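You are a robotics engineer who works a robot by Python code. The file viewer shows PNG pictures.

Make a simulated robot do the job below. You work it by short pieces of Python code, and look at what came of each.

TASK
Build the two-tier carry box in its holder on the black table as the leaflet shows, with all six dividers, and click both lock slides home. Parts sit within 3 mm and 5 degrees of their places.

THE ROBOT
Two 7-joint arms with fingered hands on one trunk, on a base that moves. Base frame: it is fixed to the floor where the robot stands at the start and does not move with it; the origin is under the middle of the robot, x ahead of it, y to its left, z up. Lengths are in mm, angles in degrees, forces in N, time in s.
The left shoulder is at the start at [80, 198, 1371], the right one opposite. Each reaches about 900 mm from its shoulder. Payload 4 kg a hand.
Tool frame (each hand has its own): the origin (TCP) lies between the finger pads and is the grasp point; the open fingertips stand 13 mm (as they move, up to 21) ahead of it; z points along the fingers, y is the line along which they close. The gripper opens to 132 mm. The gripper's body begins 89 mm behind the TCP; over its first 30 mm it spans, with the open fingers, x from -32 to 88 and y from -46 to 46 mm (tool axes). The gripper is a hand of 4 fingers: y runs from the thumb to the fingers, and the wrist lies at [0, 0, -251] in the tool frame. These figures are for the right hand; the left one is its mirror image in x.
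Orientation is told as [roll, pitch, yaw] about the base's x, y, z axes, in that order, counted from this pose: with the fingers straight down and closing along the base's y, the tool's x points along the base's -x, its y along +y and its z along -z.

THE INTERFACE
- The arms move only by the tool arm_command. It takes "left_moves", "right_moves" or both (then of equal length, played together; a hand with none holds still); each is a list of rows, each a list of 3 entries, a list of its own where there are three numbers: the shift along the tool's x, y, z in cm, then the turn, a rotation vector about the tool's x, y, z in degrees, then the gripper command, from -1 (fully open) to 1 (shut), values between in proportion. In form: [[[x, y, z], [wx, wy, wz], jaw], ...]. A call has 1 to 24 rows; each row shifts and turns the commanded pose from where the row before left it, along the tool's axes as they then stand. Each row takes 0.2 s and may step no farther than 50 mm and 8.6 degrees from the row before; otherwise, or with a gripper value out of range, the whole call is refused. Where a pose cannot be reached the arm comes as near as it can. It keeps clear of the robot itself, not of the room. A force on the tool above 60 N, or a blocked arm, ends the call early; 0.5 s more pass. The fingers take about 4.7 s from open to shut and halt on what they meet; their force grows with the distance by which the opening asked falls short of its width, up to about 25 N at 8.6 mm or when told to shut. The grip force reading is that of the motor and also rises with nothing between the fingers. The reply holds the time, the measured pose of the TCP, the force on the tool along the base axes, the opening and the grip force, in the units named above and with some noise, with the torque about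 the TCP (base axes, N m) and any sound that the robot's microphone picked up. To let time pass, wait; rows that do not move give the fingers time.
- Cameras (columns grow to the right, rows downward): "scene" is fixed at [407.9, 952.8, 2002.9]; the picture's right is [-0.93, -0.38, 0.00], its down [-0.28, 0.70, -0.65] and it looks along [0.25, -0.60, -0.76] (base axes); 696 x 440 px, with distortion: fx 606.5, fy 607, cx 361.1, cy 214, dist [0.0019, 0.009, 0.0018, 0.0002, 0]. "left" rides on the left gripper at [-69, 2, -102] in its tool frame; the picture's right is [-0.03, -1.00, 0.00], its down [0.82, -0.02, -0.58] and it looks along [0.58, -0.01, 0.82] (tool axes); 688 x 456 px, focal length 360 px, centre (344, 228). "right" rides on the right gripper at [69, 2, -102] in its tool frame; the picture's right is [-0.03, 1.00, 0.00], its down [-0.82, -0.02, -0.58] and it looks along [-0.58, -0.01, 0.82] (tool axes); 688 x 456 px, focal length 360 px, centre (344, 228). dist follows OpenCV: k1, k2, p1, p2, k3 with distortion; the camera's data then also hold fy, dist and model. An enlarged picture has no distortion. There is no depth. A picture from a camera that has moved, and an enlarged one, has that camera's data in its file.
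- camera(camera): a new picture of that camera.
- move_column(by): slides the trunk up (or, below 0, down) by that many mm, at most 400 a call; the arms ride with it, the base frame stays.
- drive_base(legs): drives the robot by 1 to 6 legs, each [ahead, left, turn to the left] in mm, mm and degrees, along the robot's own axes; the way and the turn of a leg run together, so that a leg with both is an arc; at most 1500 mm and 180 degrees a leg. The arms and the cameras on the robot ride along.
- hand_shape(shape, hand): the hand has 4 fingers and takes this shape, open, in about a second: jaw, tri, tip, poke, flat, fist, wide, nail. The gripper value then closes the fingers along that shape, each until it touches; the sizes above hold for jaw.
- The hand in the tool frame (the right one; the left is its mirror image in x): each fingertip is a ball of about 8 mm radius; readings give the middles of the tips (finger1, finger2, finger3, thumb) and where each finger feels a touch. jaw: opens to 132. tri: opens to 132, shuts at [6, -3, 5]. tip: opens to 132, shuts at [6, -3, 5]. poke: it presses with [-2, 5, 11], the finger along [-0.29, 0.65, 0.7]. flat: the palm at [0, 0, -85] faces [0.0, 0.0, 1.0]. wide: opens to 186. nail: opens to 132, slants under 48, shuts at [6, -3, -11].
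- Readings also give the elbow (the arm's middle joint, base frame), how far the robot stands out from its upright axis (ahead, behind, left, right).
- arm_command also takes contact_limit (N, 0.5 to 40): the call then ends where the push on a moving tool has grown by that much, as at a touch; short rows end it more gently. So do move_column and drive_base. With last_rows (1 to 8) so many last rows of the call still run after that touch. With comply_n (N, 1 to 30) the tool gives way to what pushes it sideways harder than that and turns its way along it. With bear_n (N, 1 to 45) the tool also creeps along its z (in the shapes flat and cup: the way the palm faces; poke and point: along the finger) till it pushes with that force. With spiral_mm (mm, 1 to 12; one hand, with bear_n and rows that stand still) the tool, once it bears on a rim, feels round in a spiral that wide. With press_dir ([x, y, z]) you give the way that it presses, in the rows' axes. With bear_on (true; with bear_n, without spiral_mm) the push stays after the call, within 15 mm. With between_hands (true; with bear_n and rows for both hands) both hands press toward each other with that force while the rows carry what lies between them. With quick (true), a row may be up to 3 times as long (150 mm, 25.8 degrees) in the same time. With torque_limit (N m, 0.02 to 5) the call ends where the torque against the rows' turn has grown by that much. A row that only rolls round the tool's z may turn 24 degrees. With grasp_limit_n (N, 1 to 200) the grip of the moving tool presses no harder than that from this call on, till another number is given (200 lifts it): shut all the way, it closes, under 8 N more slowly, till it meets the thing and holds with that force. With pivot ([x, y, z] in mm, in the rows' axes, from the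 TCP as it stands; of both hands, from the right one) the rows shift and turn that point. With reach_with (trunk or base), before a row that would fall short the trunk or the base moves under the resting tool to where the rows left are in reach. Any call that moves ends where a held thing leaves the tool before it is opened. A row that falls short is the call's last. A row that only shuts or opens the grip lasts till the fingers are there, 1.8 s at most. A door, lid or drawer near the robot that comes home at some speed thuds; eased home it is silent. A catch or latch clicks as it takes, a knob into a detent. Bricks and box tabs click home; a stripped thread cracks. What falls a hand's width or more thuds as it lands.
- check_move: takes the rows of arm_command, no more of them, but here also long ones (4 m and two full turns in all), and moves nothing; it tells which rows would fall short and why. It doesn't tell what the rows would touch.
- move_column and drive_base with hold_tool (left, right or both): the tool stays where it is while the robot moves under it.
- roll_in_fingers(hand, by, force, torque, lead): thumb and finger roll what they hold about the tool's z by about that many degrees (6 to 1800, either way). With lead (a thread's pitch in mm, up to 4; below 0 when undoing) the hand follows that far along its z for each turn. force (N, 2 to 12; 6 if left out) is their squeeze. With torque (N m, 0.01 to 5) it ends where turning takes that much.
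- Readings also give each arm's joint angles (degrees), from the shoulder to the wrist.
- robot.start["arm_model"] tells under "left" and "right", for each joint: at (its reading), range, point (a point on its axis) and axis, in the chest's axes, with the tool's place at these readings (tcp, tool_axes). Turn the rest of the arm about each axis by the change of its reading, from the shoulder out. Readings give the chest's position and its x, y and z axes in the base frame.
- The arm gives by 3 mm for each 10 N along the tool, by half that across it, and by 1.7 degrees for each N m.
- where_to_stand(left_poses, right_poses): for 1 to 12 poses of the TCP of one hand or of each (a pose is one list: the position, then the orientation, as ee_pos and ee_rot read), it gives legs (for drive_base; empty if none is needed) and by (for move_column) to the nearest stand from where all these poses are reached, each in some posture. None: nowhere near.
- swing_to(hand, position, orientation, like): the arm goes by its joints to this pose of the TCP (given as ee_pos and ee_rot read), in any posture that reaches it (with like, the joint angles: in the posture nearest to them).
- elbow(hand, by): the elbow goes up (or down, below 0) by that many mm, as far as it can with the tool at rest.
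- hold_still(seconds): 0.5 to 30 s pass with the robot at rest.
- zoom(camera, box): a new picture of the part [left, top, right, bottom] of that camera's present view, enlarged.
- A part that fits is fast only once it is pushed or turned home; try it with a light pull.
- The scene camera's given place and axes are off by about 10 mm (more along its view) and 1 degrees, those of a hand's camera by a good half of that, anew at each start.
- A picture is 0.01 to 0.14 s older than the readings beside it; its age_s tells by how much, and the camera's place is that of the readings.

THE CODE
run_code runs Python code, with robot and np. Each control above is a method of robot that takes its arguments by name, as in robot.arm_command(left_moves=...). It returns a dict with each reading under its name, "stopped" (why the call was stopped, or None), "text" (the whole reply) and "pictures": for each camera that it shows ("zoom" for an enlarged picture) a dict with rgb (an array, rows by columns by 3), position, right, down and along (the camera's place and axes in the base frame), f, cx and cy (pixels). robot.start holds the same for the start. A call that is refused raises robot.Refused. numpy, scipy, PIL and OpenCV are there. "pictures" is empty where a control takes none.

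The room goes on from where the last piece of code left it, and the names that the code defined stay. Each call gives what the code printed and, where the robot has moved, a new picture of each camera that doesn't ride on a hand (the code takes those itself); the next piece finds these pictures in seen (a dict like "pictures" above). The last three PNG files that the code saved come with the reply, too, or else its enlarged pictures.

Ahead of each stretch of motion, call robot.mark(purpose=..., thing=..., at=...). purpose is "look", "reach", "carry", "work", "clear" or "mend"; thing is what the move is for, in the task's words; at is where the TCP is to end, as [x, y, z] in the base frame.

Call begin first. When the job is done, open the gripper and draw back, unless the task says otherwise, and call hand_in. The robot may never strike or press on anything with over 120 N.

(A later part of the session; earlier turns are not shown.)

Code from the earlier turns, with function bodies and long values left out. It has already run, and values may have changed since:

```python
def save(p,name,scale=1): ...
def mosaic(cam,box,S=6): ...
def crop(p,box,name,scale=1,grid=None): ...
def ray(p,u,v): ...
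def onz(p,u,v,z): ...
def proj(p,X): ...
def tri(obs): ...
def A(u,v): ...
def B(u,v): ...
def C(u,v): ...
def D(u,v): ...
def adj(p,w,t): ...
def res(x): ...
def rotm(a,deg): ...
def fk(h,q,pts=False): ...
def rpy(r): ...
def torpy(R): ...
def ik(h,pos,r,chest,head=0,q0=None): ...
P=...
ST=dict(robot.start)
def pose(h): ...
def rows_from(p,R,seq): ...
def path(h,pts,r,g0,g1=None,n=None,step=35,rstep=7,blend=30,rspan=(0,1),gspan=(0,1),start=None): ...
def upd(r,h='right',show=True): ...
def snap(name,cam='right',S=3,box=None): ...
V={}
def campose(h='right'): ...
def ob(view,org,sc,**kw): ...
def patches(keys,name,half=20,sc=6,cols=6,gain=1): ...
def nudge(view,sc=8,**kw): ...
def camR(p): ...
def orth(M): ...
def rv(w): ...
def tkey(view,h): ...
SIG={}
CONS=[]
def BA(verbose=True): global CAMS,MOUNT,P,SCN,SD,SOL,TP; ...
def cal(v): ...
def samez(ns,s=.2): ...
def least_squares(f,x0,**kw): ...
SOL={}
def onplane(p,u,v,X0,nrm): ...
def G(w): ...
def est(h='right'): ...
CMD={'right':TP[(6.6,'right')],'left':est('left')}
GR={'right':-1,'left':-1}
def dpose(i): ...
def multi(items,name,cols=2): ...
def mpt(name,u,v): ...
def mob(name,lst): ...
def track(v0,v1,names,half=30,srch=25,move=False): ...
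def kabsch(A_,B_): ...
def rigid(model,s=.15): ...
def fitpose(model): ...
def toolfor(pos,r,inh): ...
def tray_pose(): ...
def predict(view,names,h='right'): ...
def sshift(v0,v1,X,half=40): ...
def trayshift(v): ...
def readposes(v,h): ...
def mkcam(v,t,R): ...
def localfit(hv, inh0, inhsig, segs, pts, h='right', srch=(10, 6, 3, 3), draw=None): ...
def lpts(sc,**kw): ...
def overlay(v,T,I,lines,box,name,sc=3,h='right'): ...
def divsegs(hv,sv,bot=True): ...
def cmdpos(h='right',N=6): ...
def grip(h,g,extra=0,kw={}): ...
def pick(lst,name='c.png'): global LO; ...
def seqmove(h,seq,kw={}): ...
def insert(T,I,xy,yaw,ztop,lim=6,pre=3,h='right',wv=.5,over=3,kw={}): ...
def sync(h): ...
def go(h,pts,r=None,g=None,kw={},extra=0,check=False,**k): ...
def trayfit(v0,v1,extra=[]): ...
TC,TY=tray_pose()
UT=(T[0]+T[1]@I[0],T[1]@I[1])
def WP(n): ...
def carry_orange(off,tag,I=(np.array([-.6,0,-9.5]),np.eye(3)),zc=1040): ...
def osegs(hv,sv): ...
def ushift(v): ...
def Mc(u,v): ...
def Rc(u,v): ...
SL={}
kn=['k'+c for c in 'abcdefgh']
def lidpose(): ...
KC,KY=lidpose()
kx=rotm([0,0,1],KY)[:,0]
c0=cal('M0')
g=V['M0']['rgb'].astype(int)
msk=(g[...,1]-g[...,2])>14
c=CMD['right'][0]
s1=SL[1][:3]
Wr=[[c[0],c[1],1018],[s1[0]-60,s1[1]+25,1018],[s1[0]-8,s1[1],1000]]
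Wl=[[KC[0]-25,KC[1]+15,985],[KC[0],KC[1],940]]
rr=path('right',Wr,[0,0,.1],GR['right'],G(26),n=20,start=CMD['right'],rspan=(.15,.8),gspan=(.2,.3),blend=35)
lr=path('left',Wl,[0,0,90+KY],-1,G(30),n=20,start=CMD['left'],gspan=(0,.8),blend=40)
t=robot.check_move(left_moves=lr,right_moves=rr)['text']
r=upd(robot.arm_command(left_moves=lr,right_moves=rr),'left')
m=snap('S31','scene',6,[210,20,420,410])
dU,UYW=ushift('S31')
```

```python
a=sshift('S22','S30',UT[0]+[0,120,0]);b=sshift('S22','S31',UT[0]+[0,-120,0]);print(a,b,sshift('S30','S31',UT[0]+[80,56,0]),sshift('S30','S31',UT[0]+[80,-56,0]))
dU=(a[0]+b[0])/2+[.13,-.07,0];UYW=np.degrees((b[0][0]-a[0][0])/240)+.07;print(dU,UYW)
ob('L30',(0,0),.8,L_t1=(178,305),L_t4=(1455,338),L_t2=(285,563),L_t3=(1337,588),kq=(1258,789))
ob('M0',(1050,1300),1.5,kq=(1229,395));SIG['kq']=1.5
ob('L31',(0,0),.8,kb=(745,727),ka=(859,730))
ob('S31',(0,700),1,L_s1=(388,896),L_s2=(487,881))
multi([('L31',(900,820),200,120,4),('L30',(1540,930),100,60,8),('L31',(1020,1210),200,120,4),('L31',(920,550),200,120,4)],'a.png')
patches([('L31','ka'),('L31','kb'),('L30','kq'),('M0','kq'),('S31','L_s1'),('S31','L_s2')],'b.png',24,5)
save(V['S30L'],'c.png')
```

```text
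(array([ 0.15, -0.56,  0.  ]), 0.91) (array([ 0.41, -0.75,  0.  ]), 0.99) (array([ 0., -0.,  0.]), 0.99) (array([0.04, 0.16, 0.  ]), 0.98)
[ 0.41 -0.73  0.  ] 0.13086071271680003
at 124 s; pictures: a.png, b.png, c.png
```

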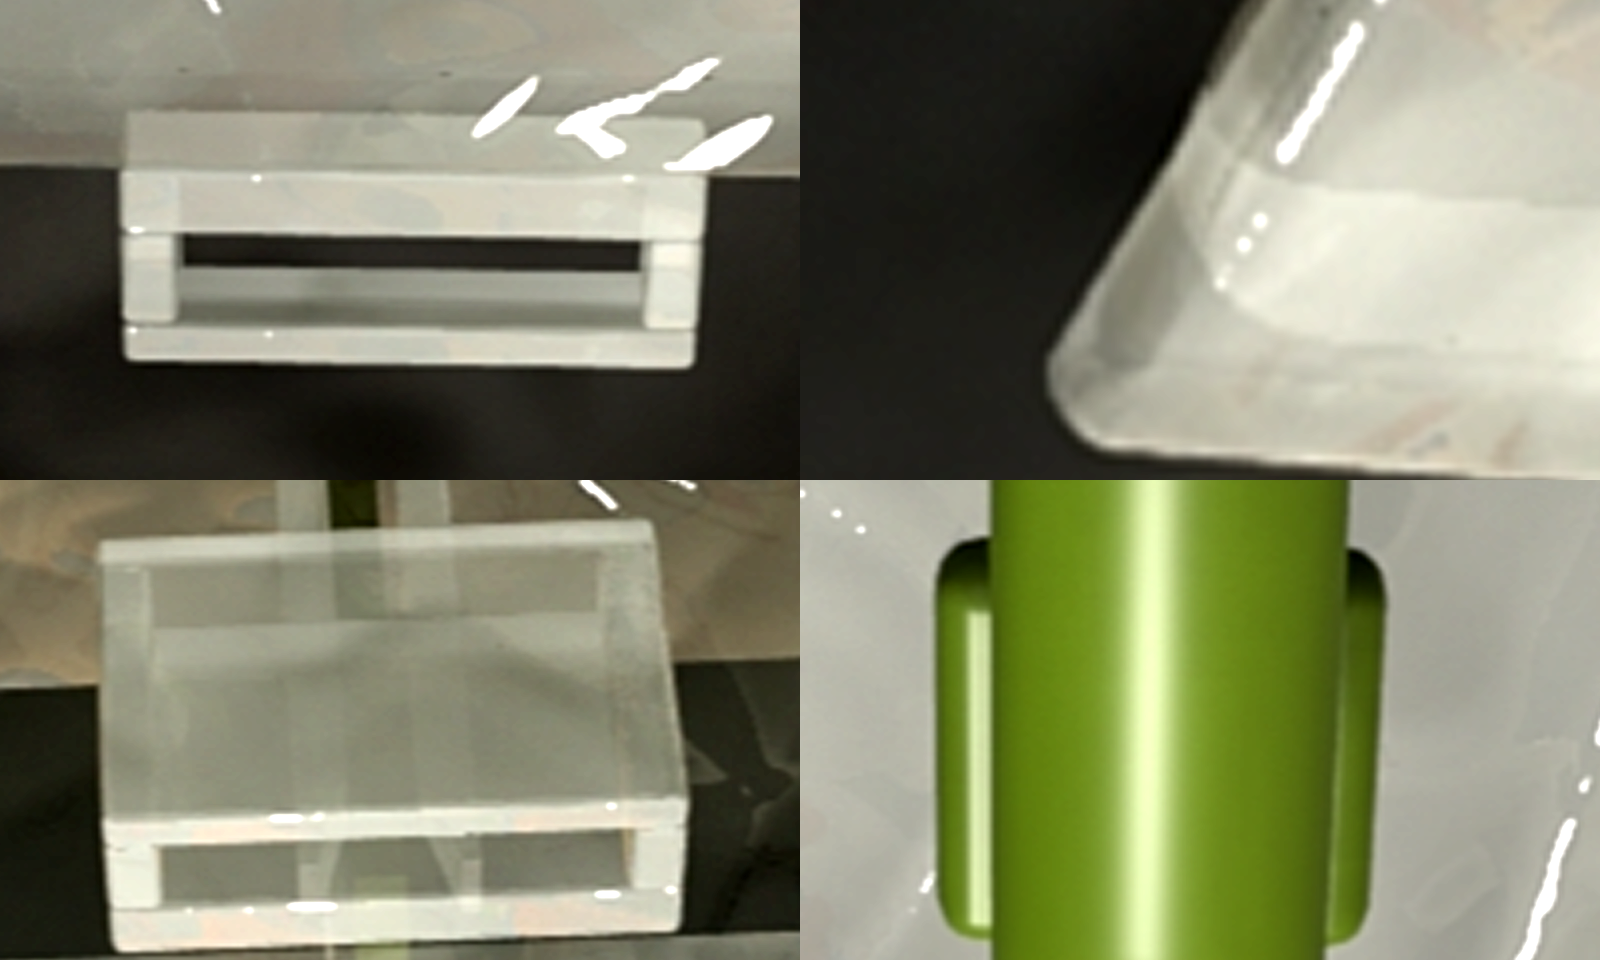

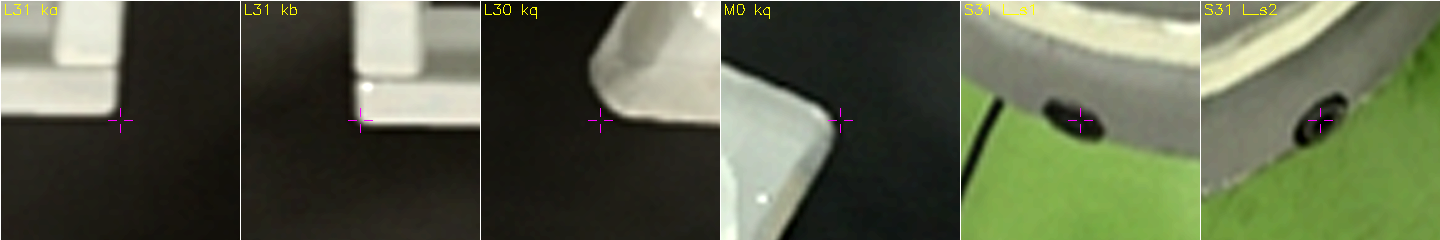

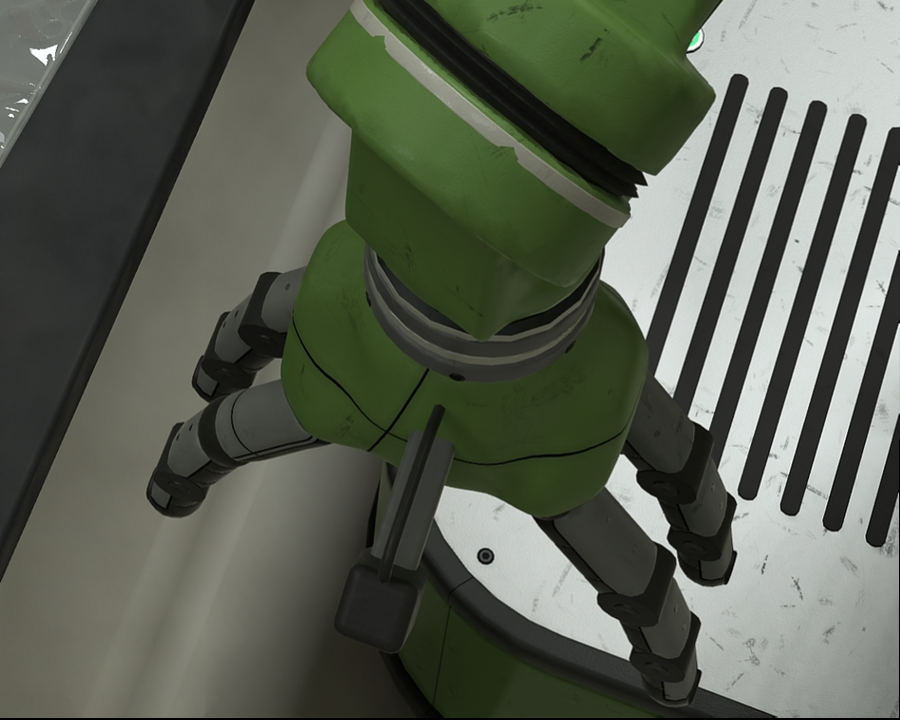

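```python
mob('a.png',[('kb',124,361),('ka',695,368),('kd',121,170),('kc',707,176),('kq',1065,450),('qb',113,952),('qa',682,926),('qd',104,820),('qc',689,797)])
ob('S30',(0,0),1.1,qa=(322,895),qb=(407,922),qc=(305,926),qd=(391,954))
nudge('S31',5,L_s1=(-6,0));ob('S30L',(0,0),1,L_s1=(458,377),L_s2=(571,347))
for n in 'abcd': SIG['q'+n]=1.2
CONS.append(samez(['qa','qb','qc','qd']));CONS.append(samez(['kq','kd'],.5))
BA(False);print('left',SOL['left'],SD['left'],'scene',SOL['scene']);print(tray_pose())
KC,KY=lidpose();cur=TP[(ST['time'],'left')];print(KC,KY,cur[0],torpy(cur[1]),[P['q'+n] for n in 'abcd'])
patches([('S30','q'+n) for n in 'abcd'],'b.png',24,5,cols=4)
```

```text
cost 57.1 rms 0.28 bad []
left [ 0.68 -0.22 -0.33 14.63  0.88  9.07] [0.27 0.26 0.2  0.75 1.13 0.97] scene [ 0.51  0.95 -0.43 -3.86 17.83 13.97]
(array([770.45, 117.07, 910.9 ]), np.float64(0.07865922500199929))
[758.8  438.95 862.24] -4.721330281200537 [760.45 437.73 939.91] [-0.11 -0.06 85.22] [array([785.66, 232.97, 916.02]), array([753.66, 232.63, 916.03]), array([785.6 , 247.37, 915.98]), array([753.69, 247.23, 915.94])]
at 124 s; pictures: b.png
```

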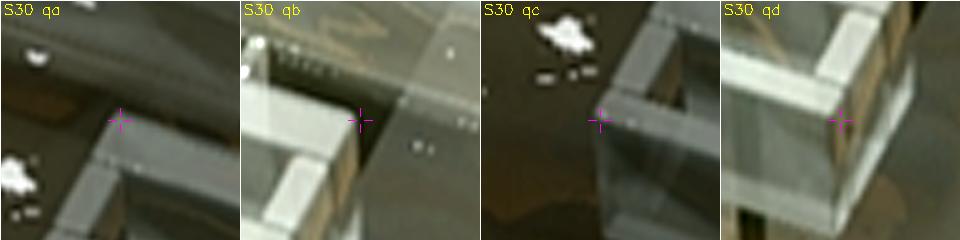

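```python
TCn,TY=tray_pose();UT=(UT[0]+TCn-TC,UT[1]);TC=TCn;print(UT[0]+dU)
CMD['left']=(.7*cmdpos('left')+.3*cur[0],cur[1])
r=go('left',[[KC[0],KC[1],899.5]],[0,0,90+KY],G(24),n=4)
r=grip('left',1);print(r['left_fingertips']);assert r['left_finger_force']>15
snap('L32','left')
e=est('left');IK=(e[1].T@(KC-e[0]),e[1].T@rpy([0,0,90+KY]));print(IK[0])
tg=UT[0]+dU;t,R=toolfor([tg[0],tg[1],997],[0,0,90+UYW],IK);c=CMD['left'][0]
W=[[c[0],c[1],960],[c[0]+3,c[1]-45,1045],[t[0],t[1],1045],t]
go('left',W,R,blend=30,step=28,extra=1,check=True)
crop(V['L32'],[0,0,2064,1368],'a.png',0.6,100)
```

```text
[771.01 117.57 970.92]
t 126.4 stopped: None | left [756.5, 437.6, 899.9] [-0.1, -0.1, 85.2] F [-0.8, 0.4, 0.8] T [0.02, 0.03, 0.01] open 24.1 grip 0.1
    {"left joints allow a turn about the tool's z of": [90.0, -280.0]}
   rows 4 est [756.77 438.17 900.41] [-0.09 -0.04 85.27] err [-2.03 -0.78  0.91] chest z 1373.7 J [28.8, -14.3, 42.0, 82.9, 123.8, 143.0, -90.2]
t 127.8 stopped: None | left [756.5, 437.7, 899.5] [-0.1, -0.1, 85.2] F [1.0, 0.0, 0.4] T [-0.02, 0.0, 0.0] open 9.4 grip 25.4
    {'left_mean force': [0.27, -0.11, 0.05], 'left_touch': [[-18.1, 7.4, 4.4], [18.0, 7.1, 4.6], [18.0, -5.5, 5.3], [-19.0, -6.0, 5.1]], 'right_mean force': [0.11, 0.08, -0.03], "left joints allow a turn about the tool's z of": [90.0, -280.0]}
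[[-17.7, 11.9, 3.9], [18.4, 11.1, 4.3], [17.8, -11.1, 4.2], [-17.8, -10.9, 4.2]]
[-0.86 -1.93 37.77]
17 left hand would fall short: row 7, 8, 9, 10, 11, 12, 13, 14, 15, 16 (row 7: joint 3, 6 at its end (1 is at the shoulder); short by 11.0 mm and 0.0 degrees; another posture of the arm reaches the last pose; with reach_with the robot looks for a place from which the rows are in reach)
left fingertips at the last pose, as now bent (base frame): [[757.0, 135.0, 1031.0], [758.0, 99.0, 1031.0], [780.0, 99.0, 1031.0], [780.0, 135.0, 1031.0]]
at 128 s; pictures: scene, a.png
```

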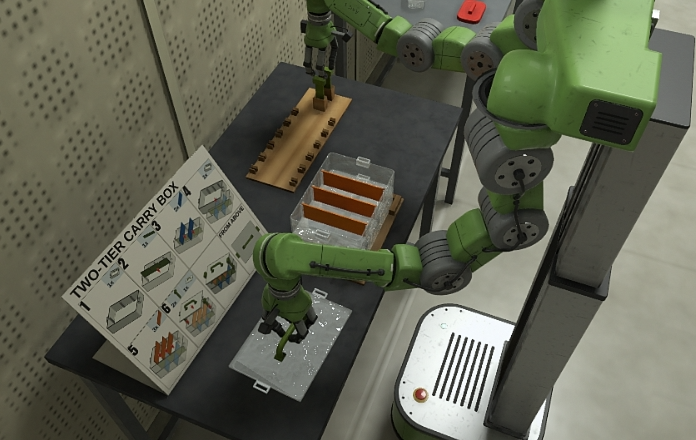

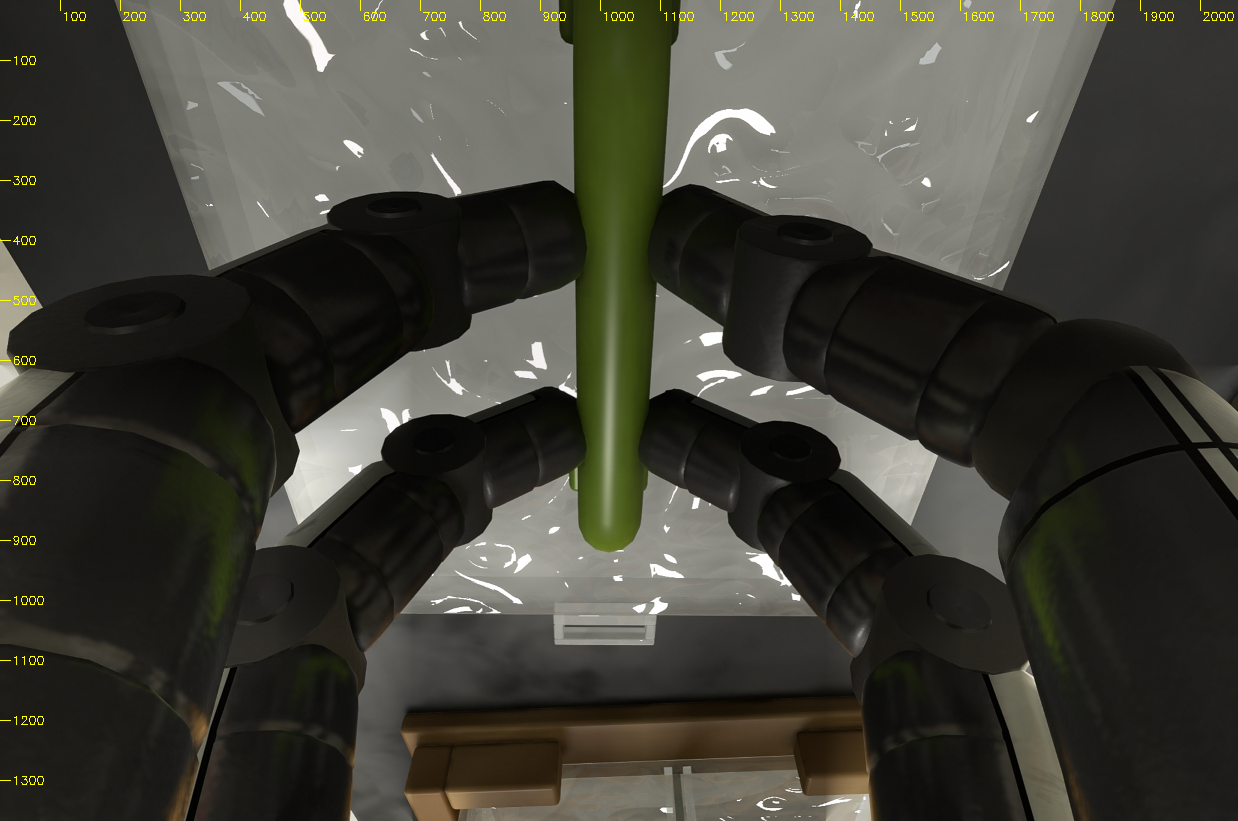

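```python
robot.mark(purpose='carry',thing='lid',at=[float(t[0]),float(t[1]),1022])
print(ST['trunk travel left (down, up)'])
r=upd(robot.move_column(by=float(ST['trunk travel left (down, up)'][1]-1),hold_tool='right'),'left');upd(r);print(r['chest position'],r['trunk travel left (down, up)'])
sync('left');c=CMD['left'][0]
IK[0][1]=0.;t,R=toolfor([tg[0],tg[1],999],[0,0,90+UYW],IK)
assert r['left_finger_force']>15 and r['left_opening']>6
r=go('left',[[c[0]+2,c[1]-25,1052],[t[0],t[1],1052],t],R,blend=30,step=26,extra=1)
print(cmdpos('left'))
m=snap('L33','left');crop(m,[0,0,2064,1368],'a.png',0.8,100)
m=snap('S33','scene',6,[270,110,420,290]);crop(m,[0,0,900,1080],'b.png',1.4,100)
```

```text
[-781.0, 59.0]
t 129.3 stopped: None | left [757.3, 436.9, 957.5] [-0.1, 0.0, 85.2] F [-0.9, -0.4, -0.7] T [0.04, 0.02, 0.01] open 9.5 grip 25.0
    {'left_touch': [[-18.3, 6.5, 4.8], [18.2, 7.1, 4.8], [18.6, -5.9, 5.2], [-18.5, -5.8, 4.8]]}
t 129.3 stopped: None | right [996.7, -264.4, 998.1] [0.2, 0.0, 0.1] F [0.7, -0.6, 0.0] T [-0.01, -0.03, -0.01] open 27.2 grip 0.0
    {'left_touch': [[-18.3, 6.5, 4.8], [18.2, 7.1, 4.8], [18.6, -5.9, 5.2], [-18.5, -5.8, 4.8]]}
[359.0, 60.6, 1426.0] [-839.0, 1.0]
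sync left [757.14 437.29 957.33] [-0.08  0.03 85.22] cmd [757.18 437.94 957.98]
t 133.3 stopped: None | left [771.1, 116.0, 1036.4] [0.2, -0.3, 90.5] F [0.3, 0.4, -2.3] T [-0.03, -0.02, 0.01] open 9.5 grip 24.9
    {'left_touch': [[-18.0, 6.9, 5.0], [18.2, 6.6, 4.6], [18.3, -6.3, 5.3], [-17.0, -6.5, 6.0]], "left joints allow a turn about the tool's z of": [140.0, -220.0]}
   rows 17 est [ 771.41  115.9  1037.43] [ 0.16 -0.29 90.51] err [ 0.45 -0.78  0.66] chest z 1429.8 J [-23.6, -28.8, 78.7, 63.4, 118.1, 149.8, -38.1]
[ 772.44  116.47 1036.07]
at 133 s; pictures: scene, a.png, b.png
```

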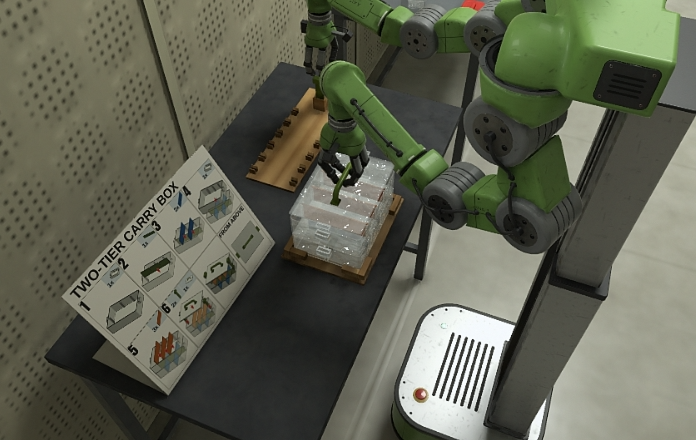

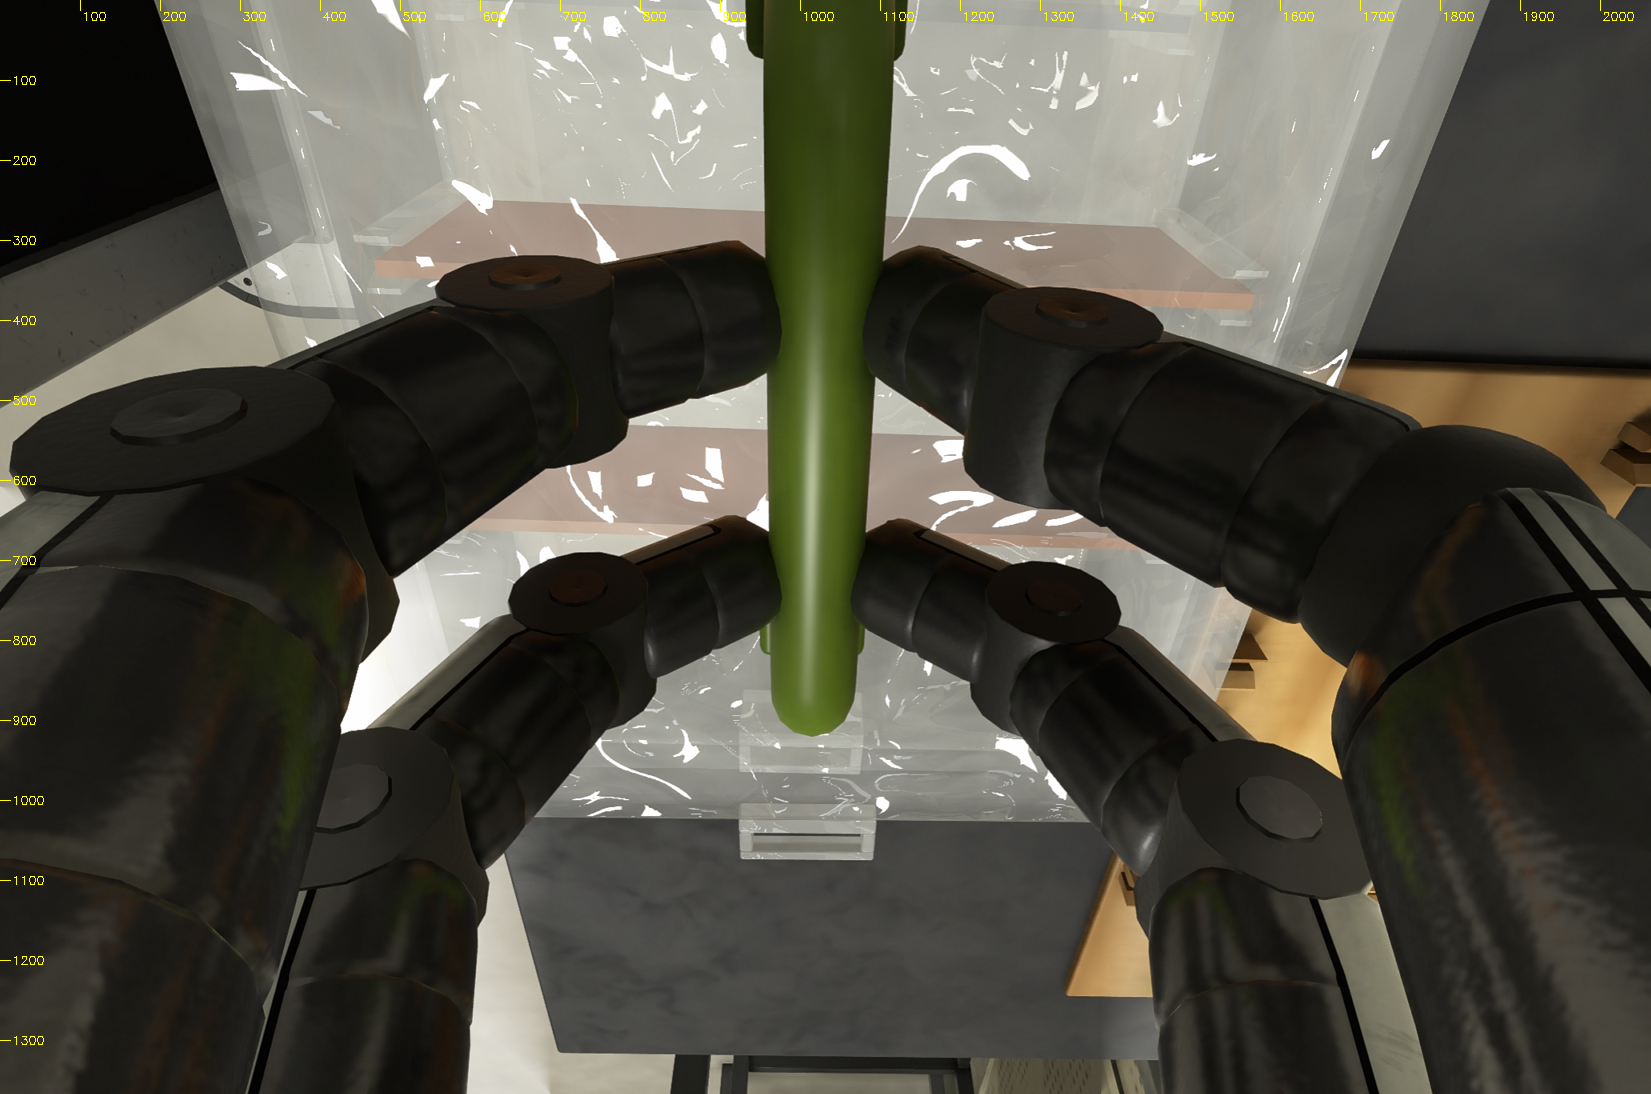

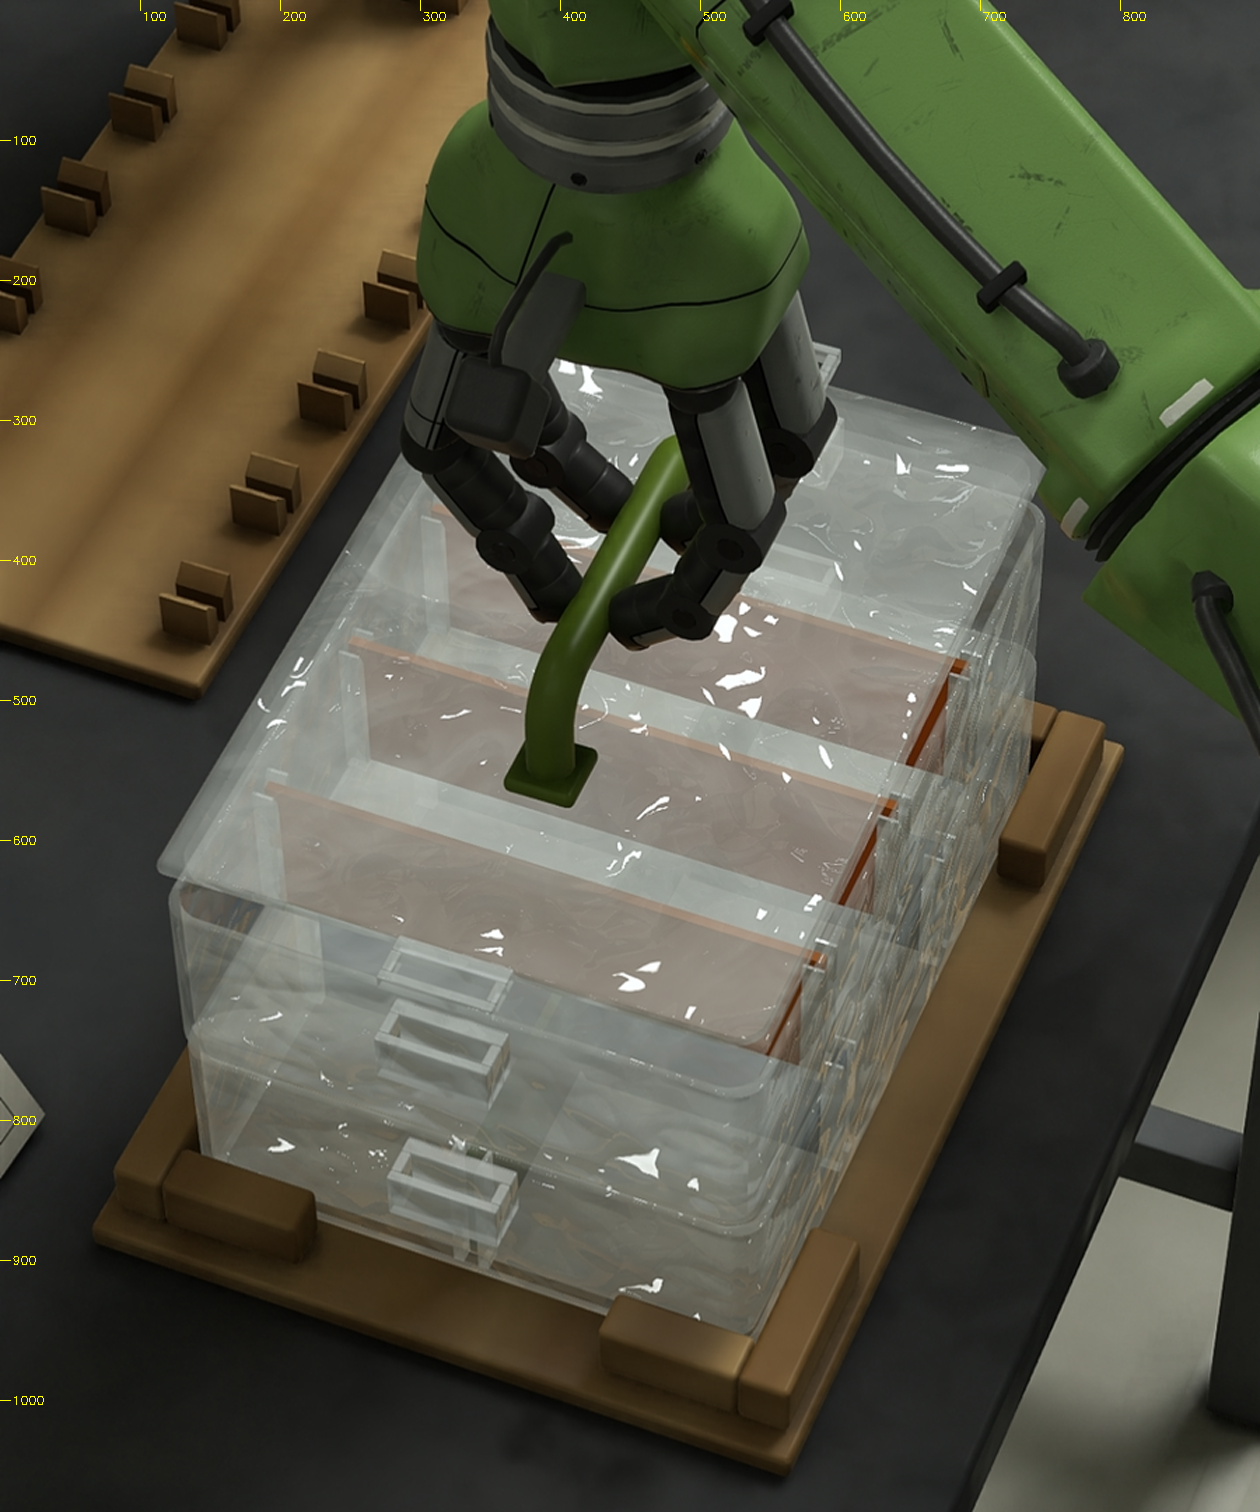

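```python
KM=dict(ka=[128.6,-16.1,0],kb=[128.6,16.1,0],kc=[114.1,-16.1,0],kd=[114.1,16.1,0],ke=[-114.1,-16.1,0],kf=[-114.1,16.1,0],kg=[-128.6,-16.1,0],kh=[-128.6,16.1,0])
_pr=predict
def predict(view,names,h='right'): return _pr(view,names,'left' if view[0]=='L' or names[0][:2]=='L_' else 'right')
pick([('L33',['uf3','uf4','un3','un4']),('S33',['L_s1','L_s2'])])
multi([('L33',(900,980),220,130,4),('S33',(260,655),110,65,8),('S33',(80,580),110,65,8),('S33',(680,300),110,65,8)],'a.png')
```

```text
at 133 s; pictures: c.png, a.png
```

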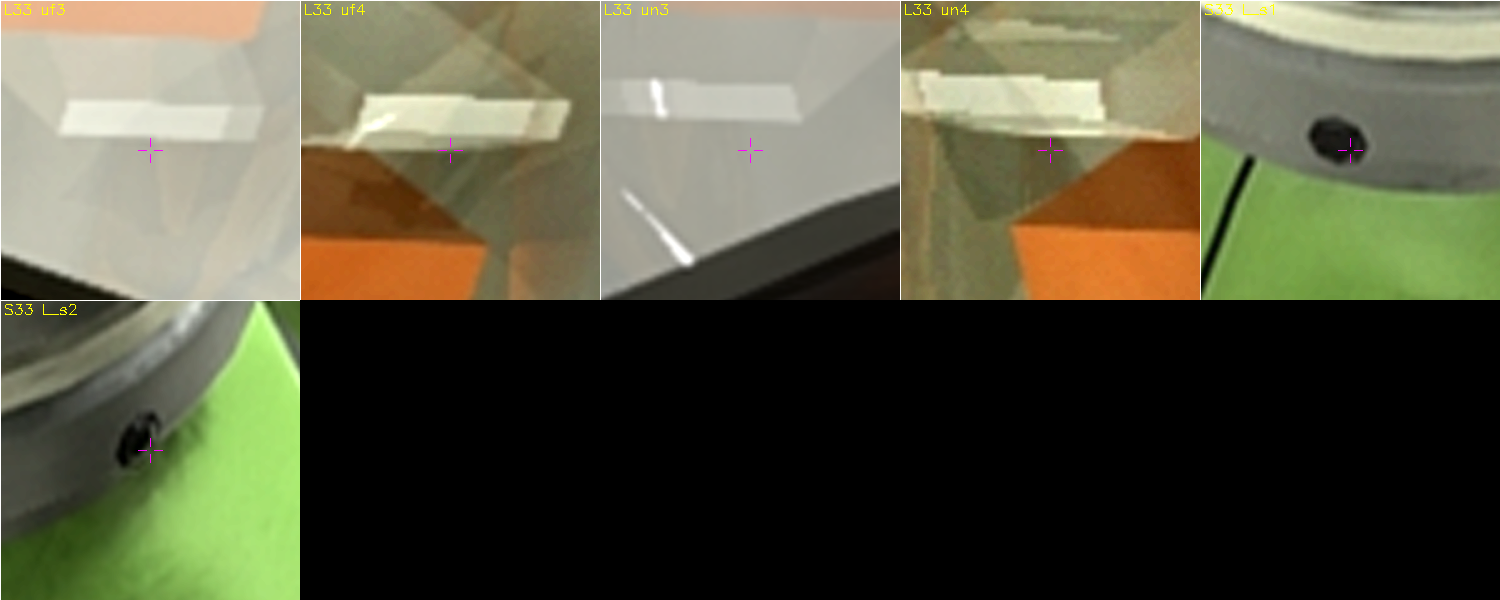

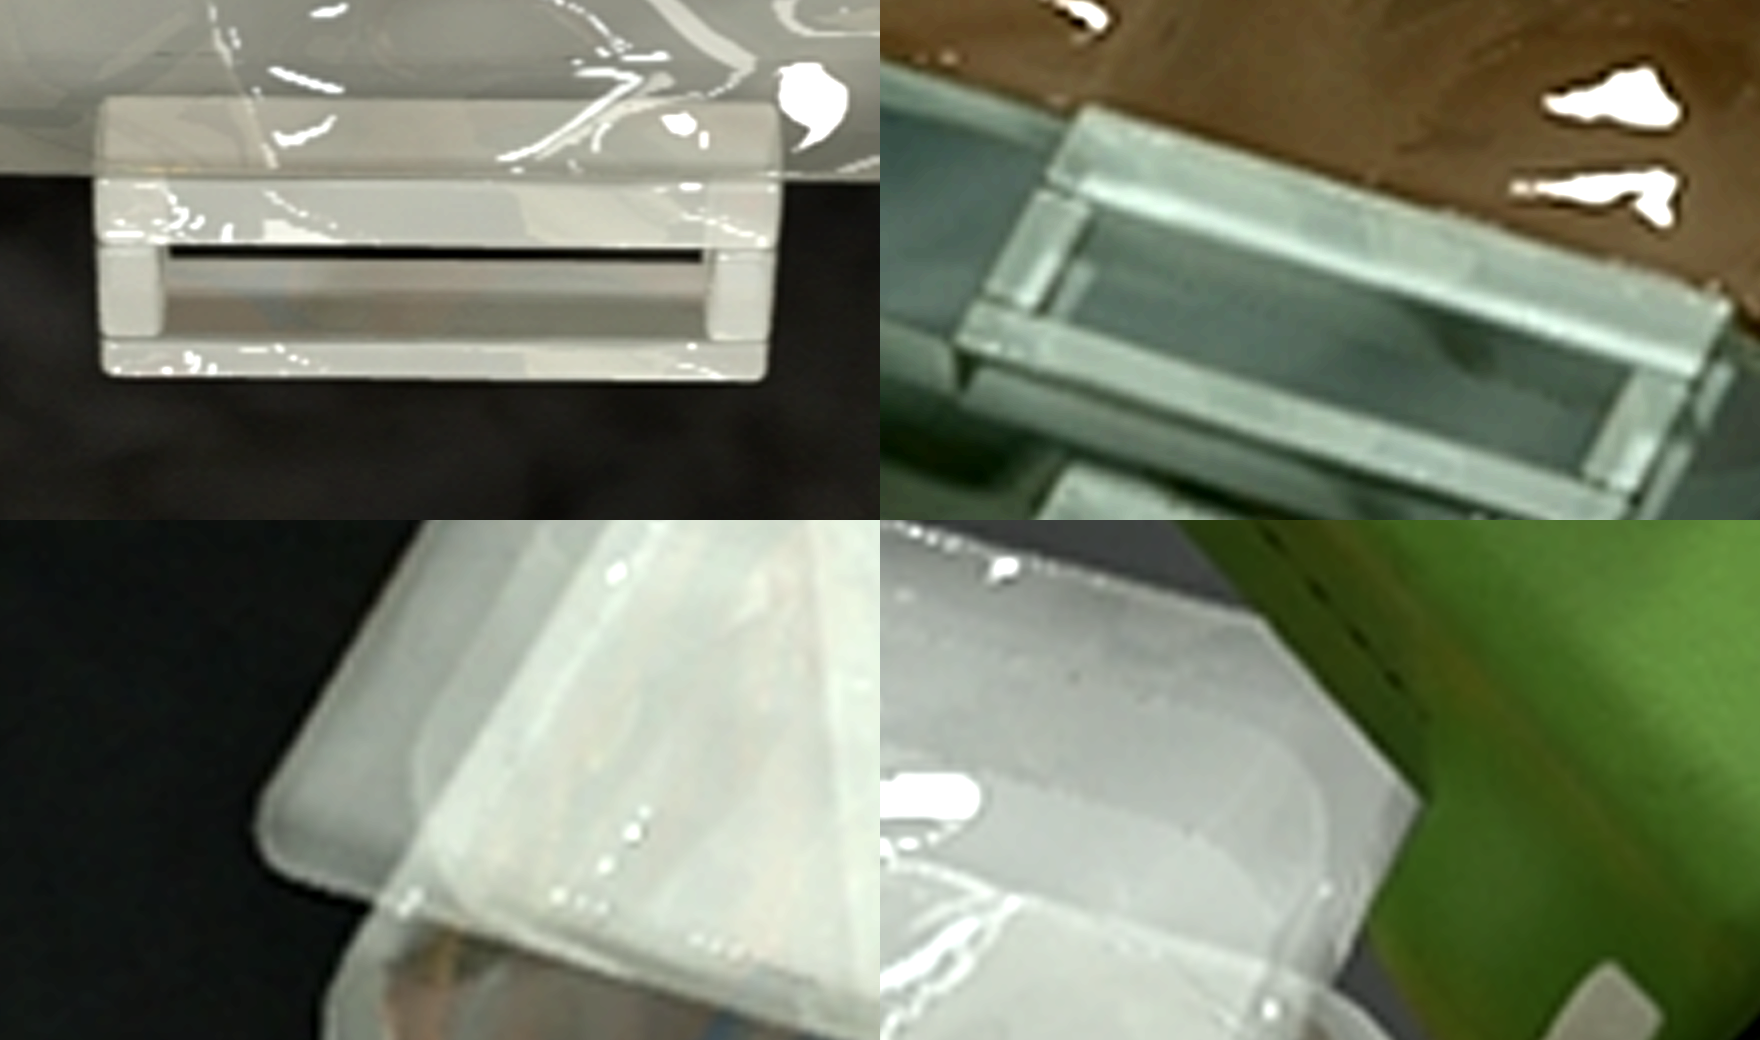

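```python
pts=lpts(5,uf3=(11,-30),uf4=(13,-33),un3=(-59,-50),un4=(-56,-53),L_s1=(-12,-10),L_s2=(-11,-9))
for n,u,v in [('kb',102,378),('ka',767,382),('kd',94,178),('kc',783,182),('ke',1082,102),('kf',1735,305),('kg',950,345)]:
    vw,uv=mpt('a.png',u,v);pts.append((vw,'o',KM[n],uv))
vw,uv=mpt('a.png',247,822);pts.append((vw,'o',[-114.2,-84.3,0],uv))
sg=[('L33','o',[-45,84.3,0],[-22,84.3,0],12),('L33','o',[-45,-84.3,0],[5,-84.3,0],12),('L33','o',[114.2,60,0],[114.2,22,0],12),('L33','o',[114.2,-60,0],[114.2,-22,0],12),('S33','o',[-108,-84.3,0],[-30,-84.3,0],12),('S33','o',[114.2,30,0],[114.2,65,0],12)]
T,I=localfit('L33',IK,np.ones(6)*3,[],pts,h='left',srch=(1,))
T,I=localfit('L33',I,np.ones(6)*3,sg,pts,h='left',srch=(12,8,5,4))
KL=[([-114.2,s,0],[114.2,s,0]) for s in(-84.3,84.3)]+[([s,-84.3,0],[s,84.3,0]) for s in(-114.2,114.2)]
overlay('L33',T,I,KL,[0,0,2064,1368],'a.png',.7,'left');overlay('S33',T,I,KL,[80,230,780,780],'b.png',2,'left');print(UT[0]+dU,UYW)
```

```text
edge res []
pt res [[-0.2, -0.1], [-0.2, -0.5], [0.6, 1.1], [-0.5, 0.5], [0.8, -0.6], [0.5, -1.0], [-0.3, -0.5], [0.1, -1.2], [-0.4, 1.0], [0.8, 0.6], [-0.8, 0.8], [-0.1, 0.4], [-0.6, -0.2], [1.9, -0.9]]
tool [ 772.21  114.41 1036.12] [ 0.23 -0.2  90.61] d [-0.09  0.07  0.09  0.8  -1.49 -1.31] | inh [-1.39  0.42 36.18] [-0.37  0.58 -0.09] | obj [771.64 115.92 999.94] [ 0.6   0.38 90.71]
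edge res [(-0.2, 0.9), (-0.2, 0.8), (1.7, 0.7), (-0.4, 0.3), (1.0, 0.1), (-0.8, 0.1)]
pt res [[-0.3, -0.2], [-0.3, -0.5], [0.5, 1.2], [-0.7, 0.7], [0.8, -0.8], [0.5, -1.1], [-0.5, -1.2], [0.3, -1.5], [-0.7, 0.2], [0.9, 0.2], [-0.8, 0.9], [0.0, 0.7], [-0.5, -0.1], [1.7, -1.1]]
tool [ 772.23  114.4  1036.11] [ 0.23 -0.22 90.6 ] d [-0.07  0.07  0.08  0.82 -1.5  -1.33] | inh [-1.83  0.57 35.85] [-0.15  0.51 -0.16] | obj [ 771.5   116.36 1000.27] [ 0.38  0.29 90.76]
[771.01 117.57 970.92] 0.13086071271680003
at 133 s; pictures: a.png, b.png
```

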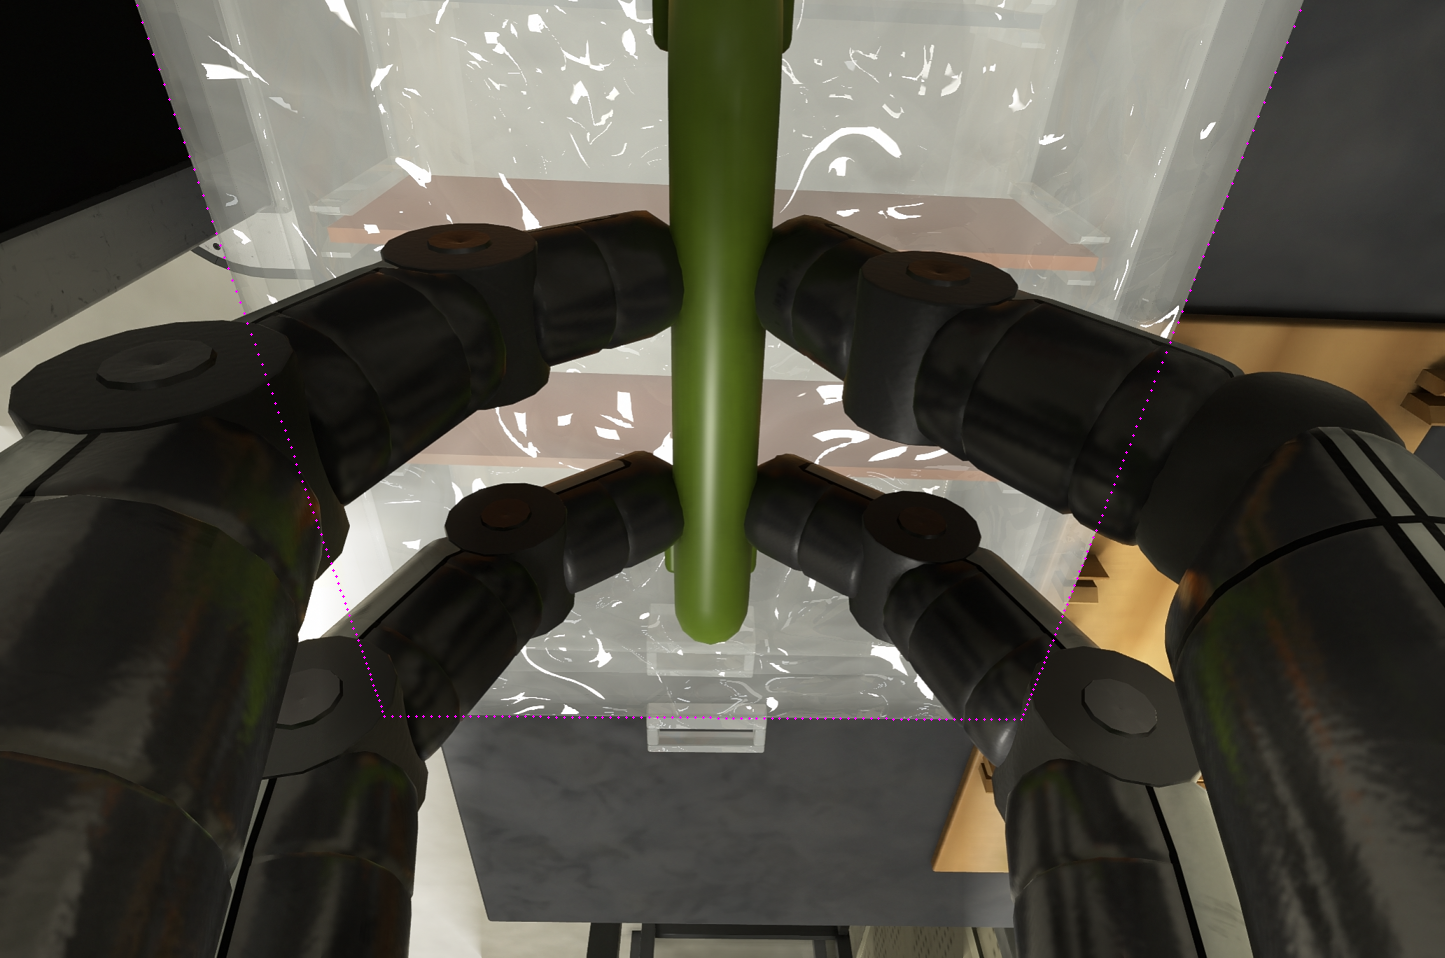

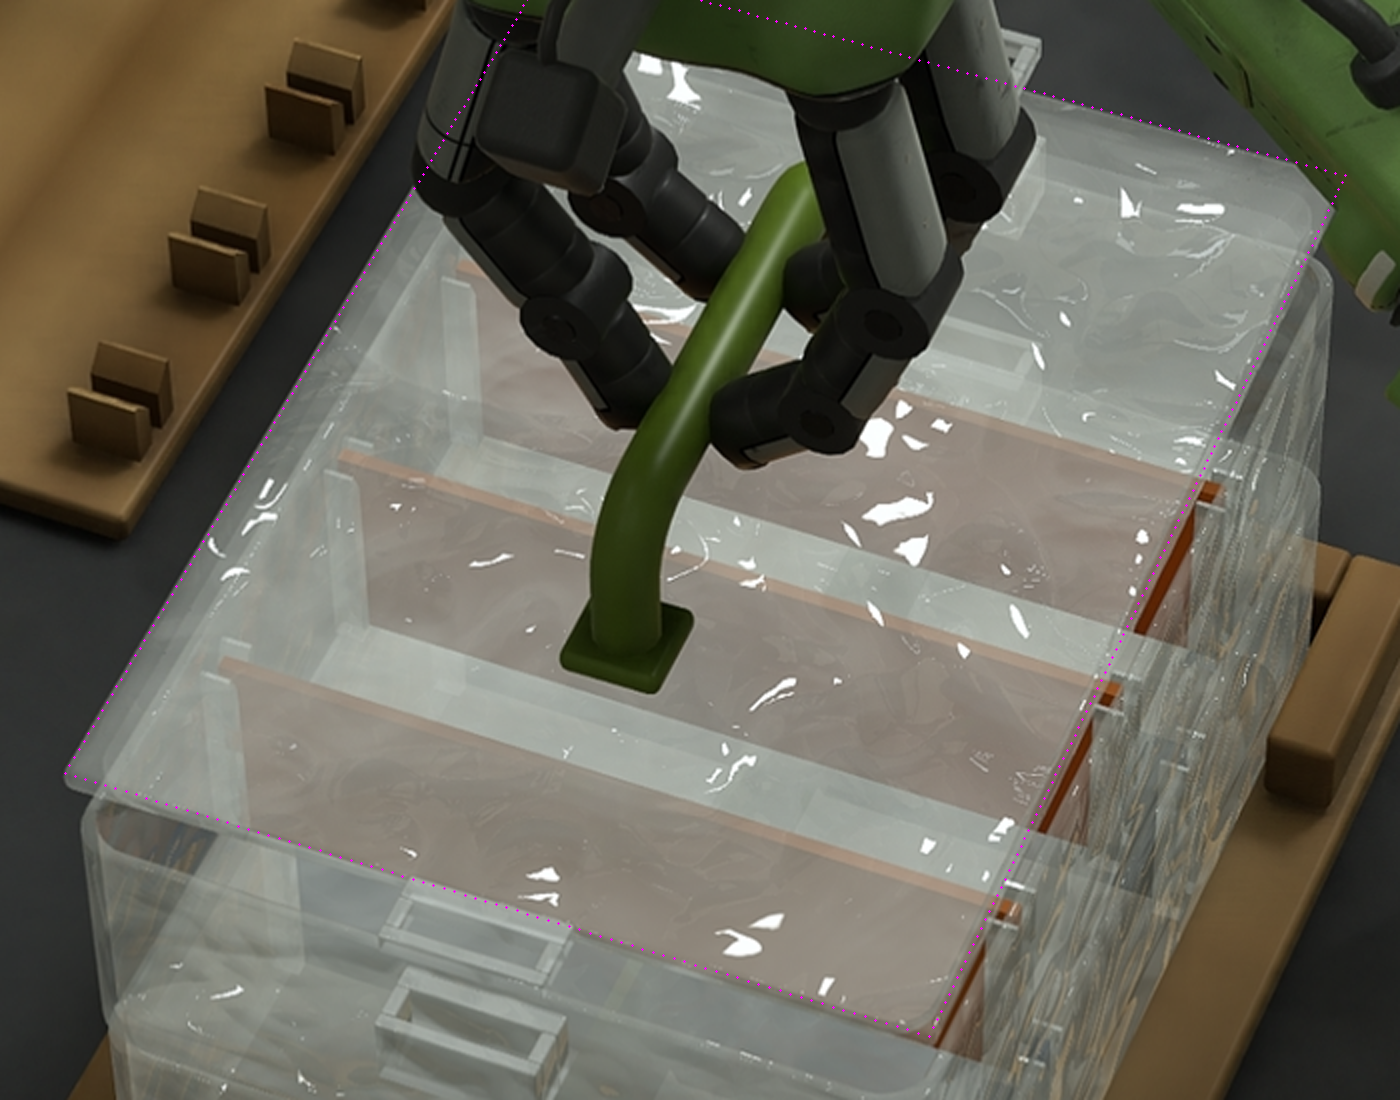

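```python
r=insert(T,I,(UT[0]+dU)[:2]+[-.3,0],90+UYW,983.5,lim=6,pre=3,h='left',wv=.7,over=3)
m=snap('L34','left');crop(m,[0,0,2064,1368],'a.png',0.6,100)
m=snap('S34','scene',6,[270,110,420,290]);crop(m,[0,0,900,1080],'b.png',1.4,100)
```

```text
t 135.3 stopped: stopped in row 6 (left hand): the force on the tool changed by as much as was asked; the commanded pose now lies on the row's line, as far along as the tool got | left [771.8, 115.8, 1020.2] [-0.1, -0.5, 90.0] F [0.8, 0.9, -0.5] T [-0.04, 0.05, -0.01] open 9.4 grip 24.9
    {'left_touch': [[-18.3, 7.0, 5.6], [17.6, 7.4, 3.6], [18.1, -6.8, 3.6], [-17.9, -5.9, 5.2]], "left joints allow a turn about the tool's z of": [140.0, -220.0], 'stopped in row 6 (left hand)': "the force on the tool changed by as much as was asked; the commanded pose now lies on the row's line, as far along as the tool got"}
   est [ 771.24  115.32 1020.17] [-0.12 -0.49 89.97] cmd [ 771.58  116.96 1020.03] [-0.15 -0.51 89.97]
part [770.74 117.46 984.34] wanted [770.71 117.57] 983.5
at 135 s; pictures: scene, a.png, b.png
```

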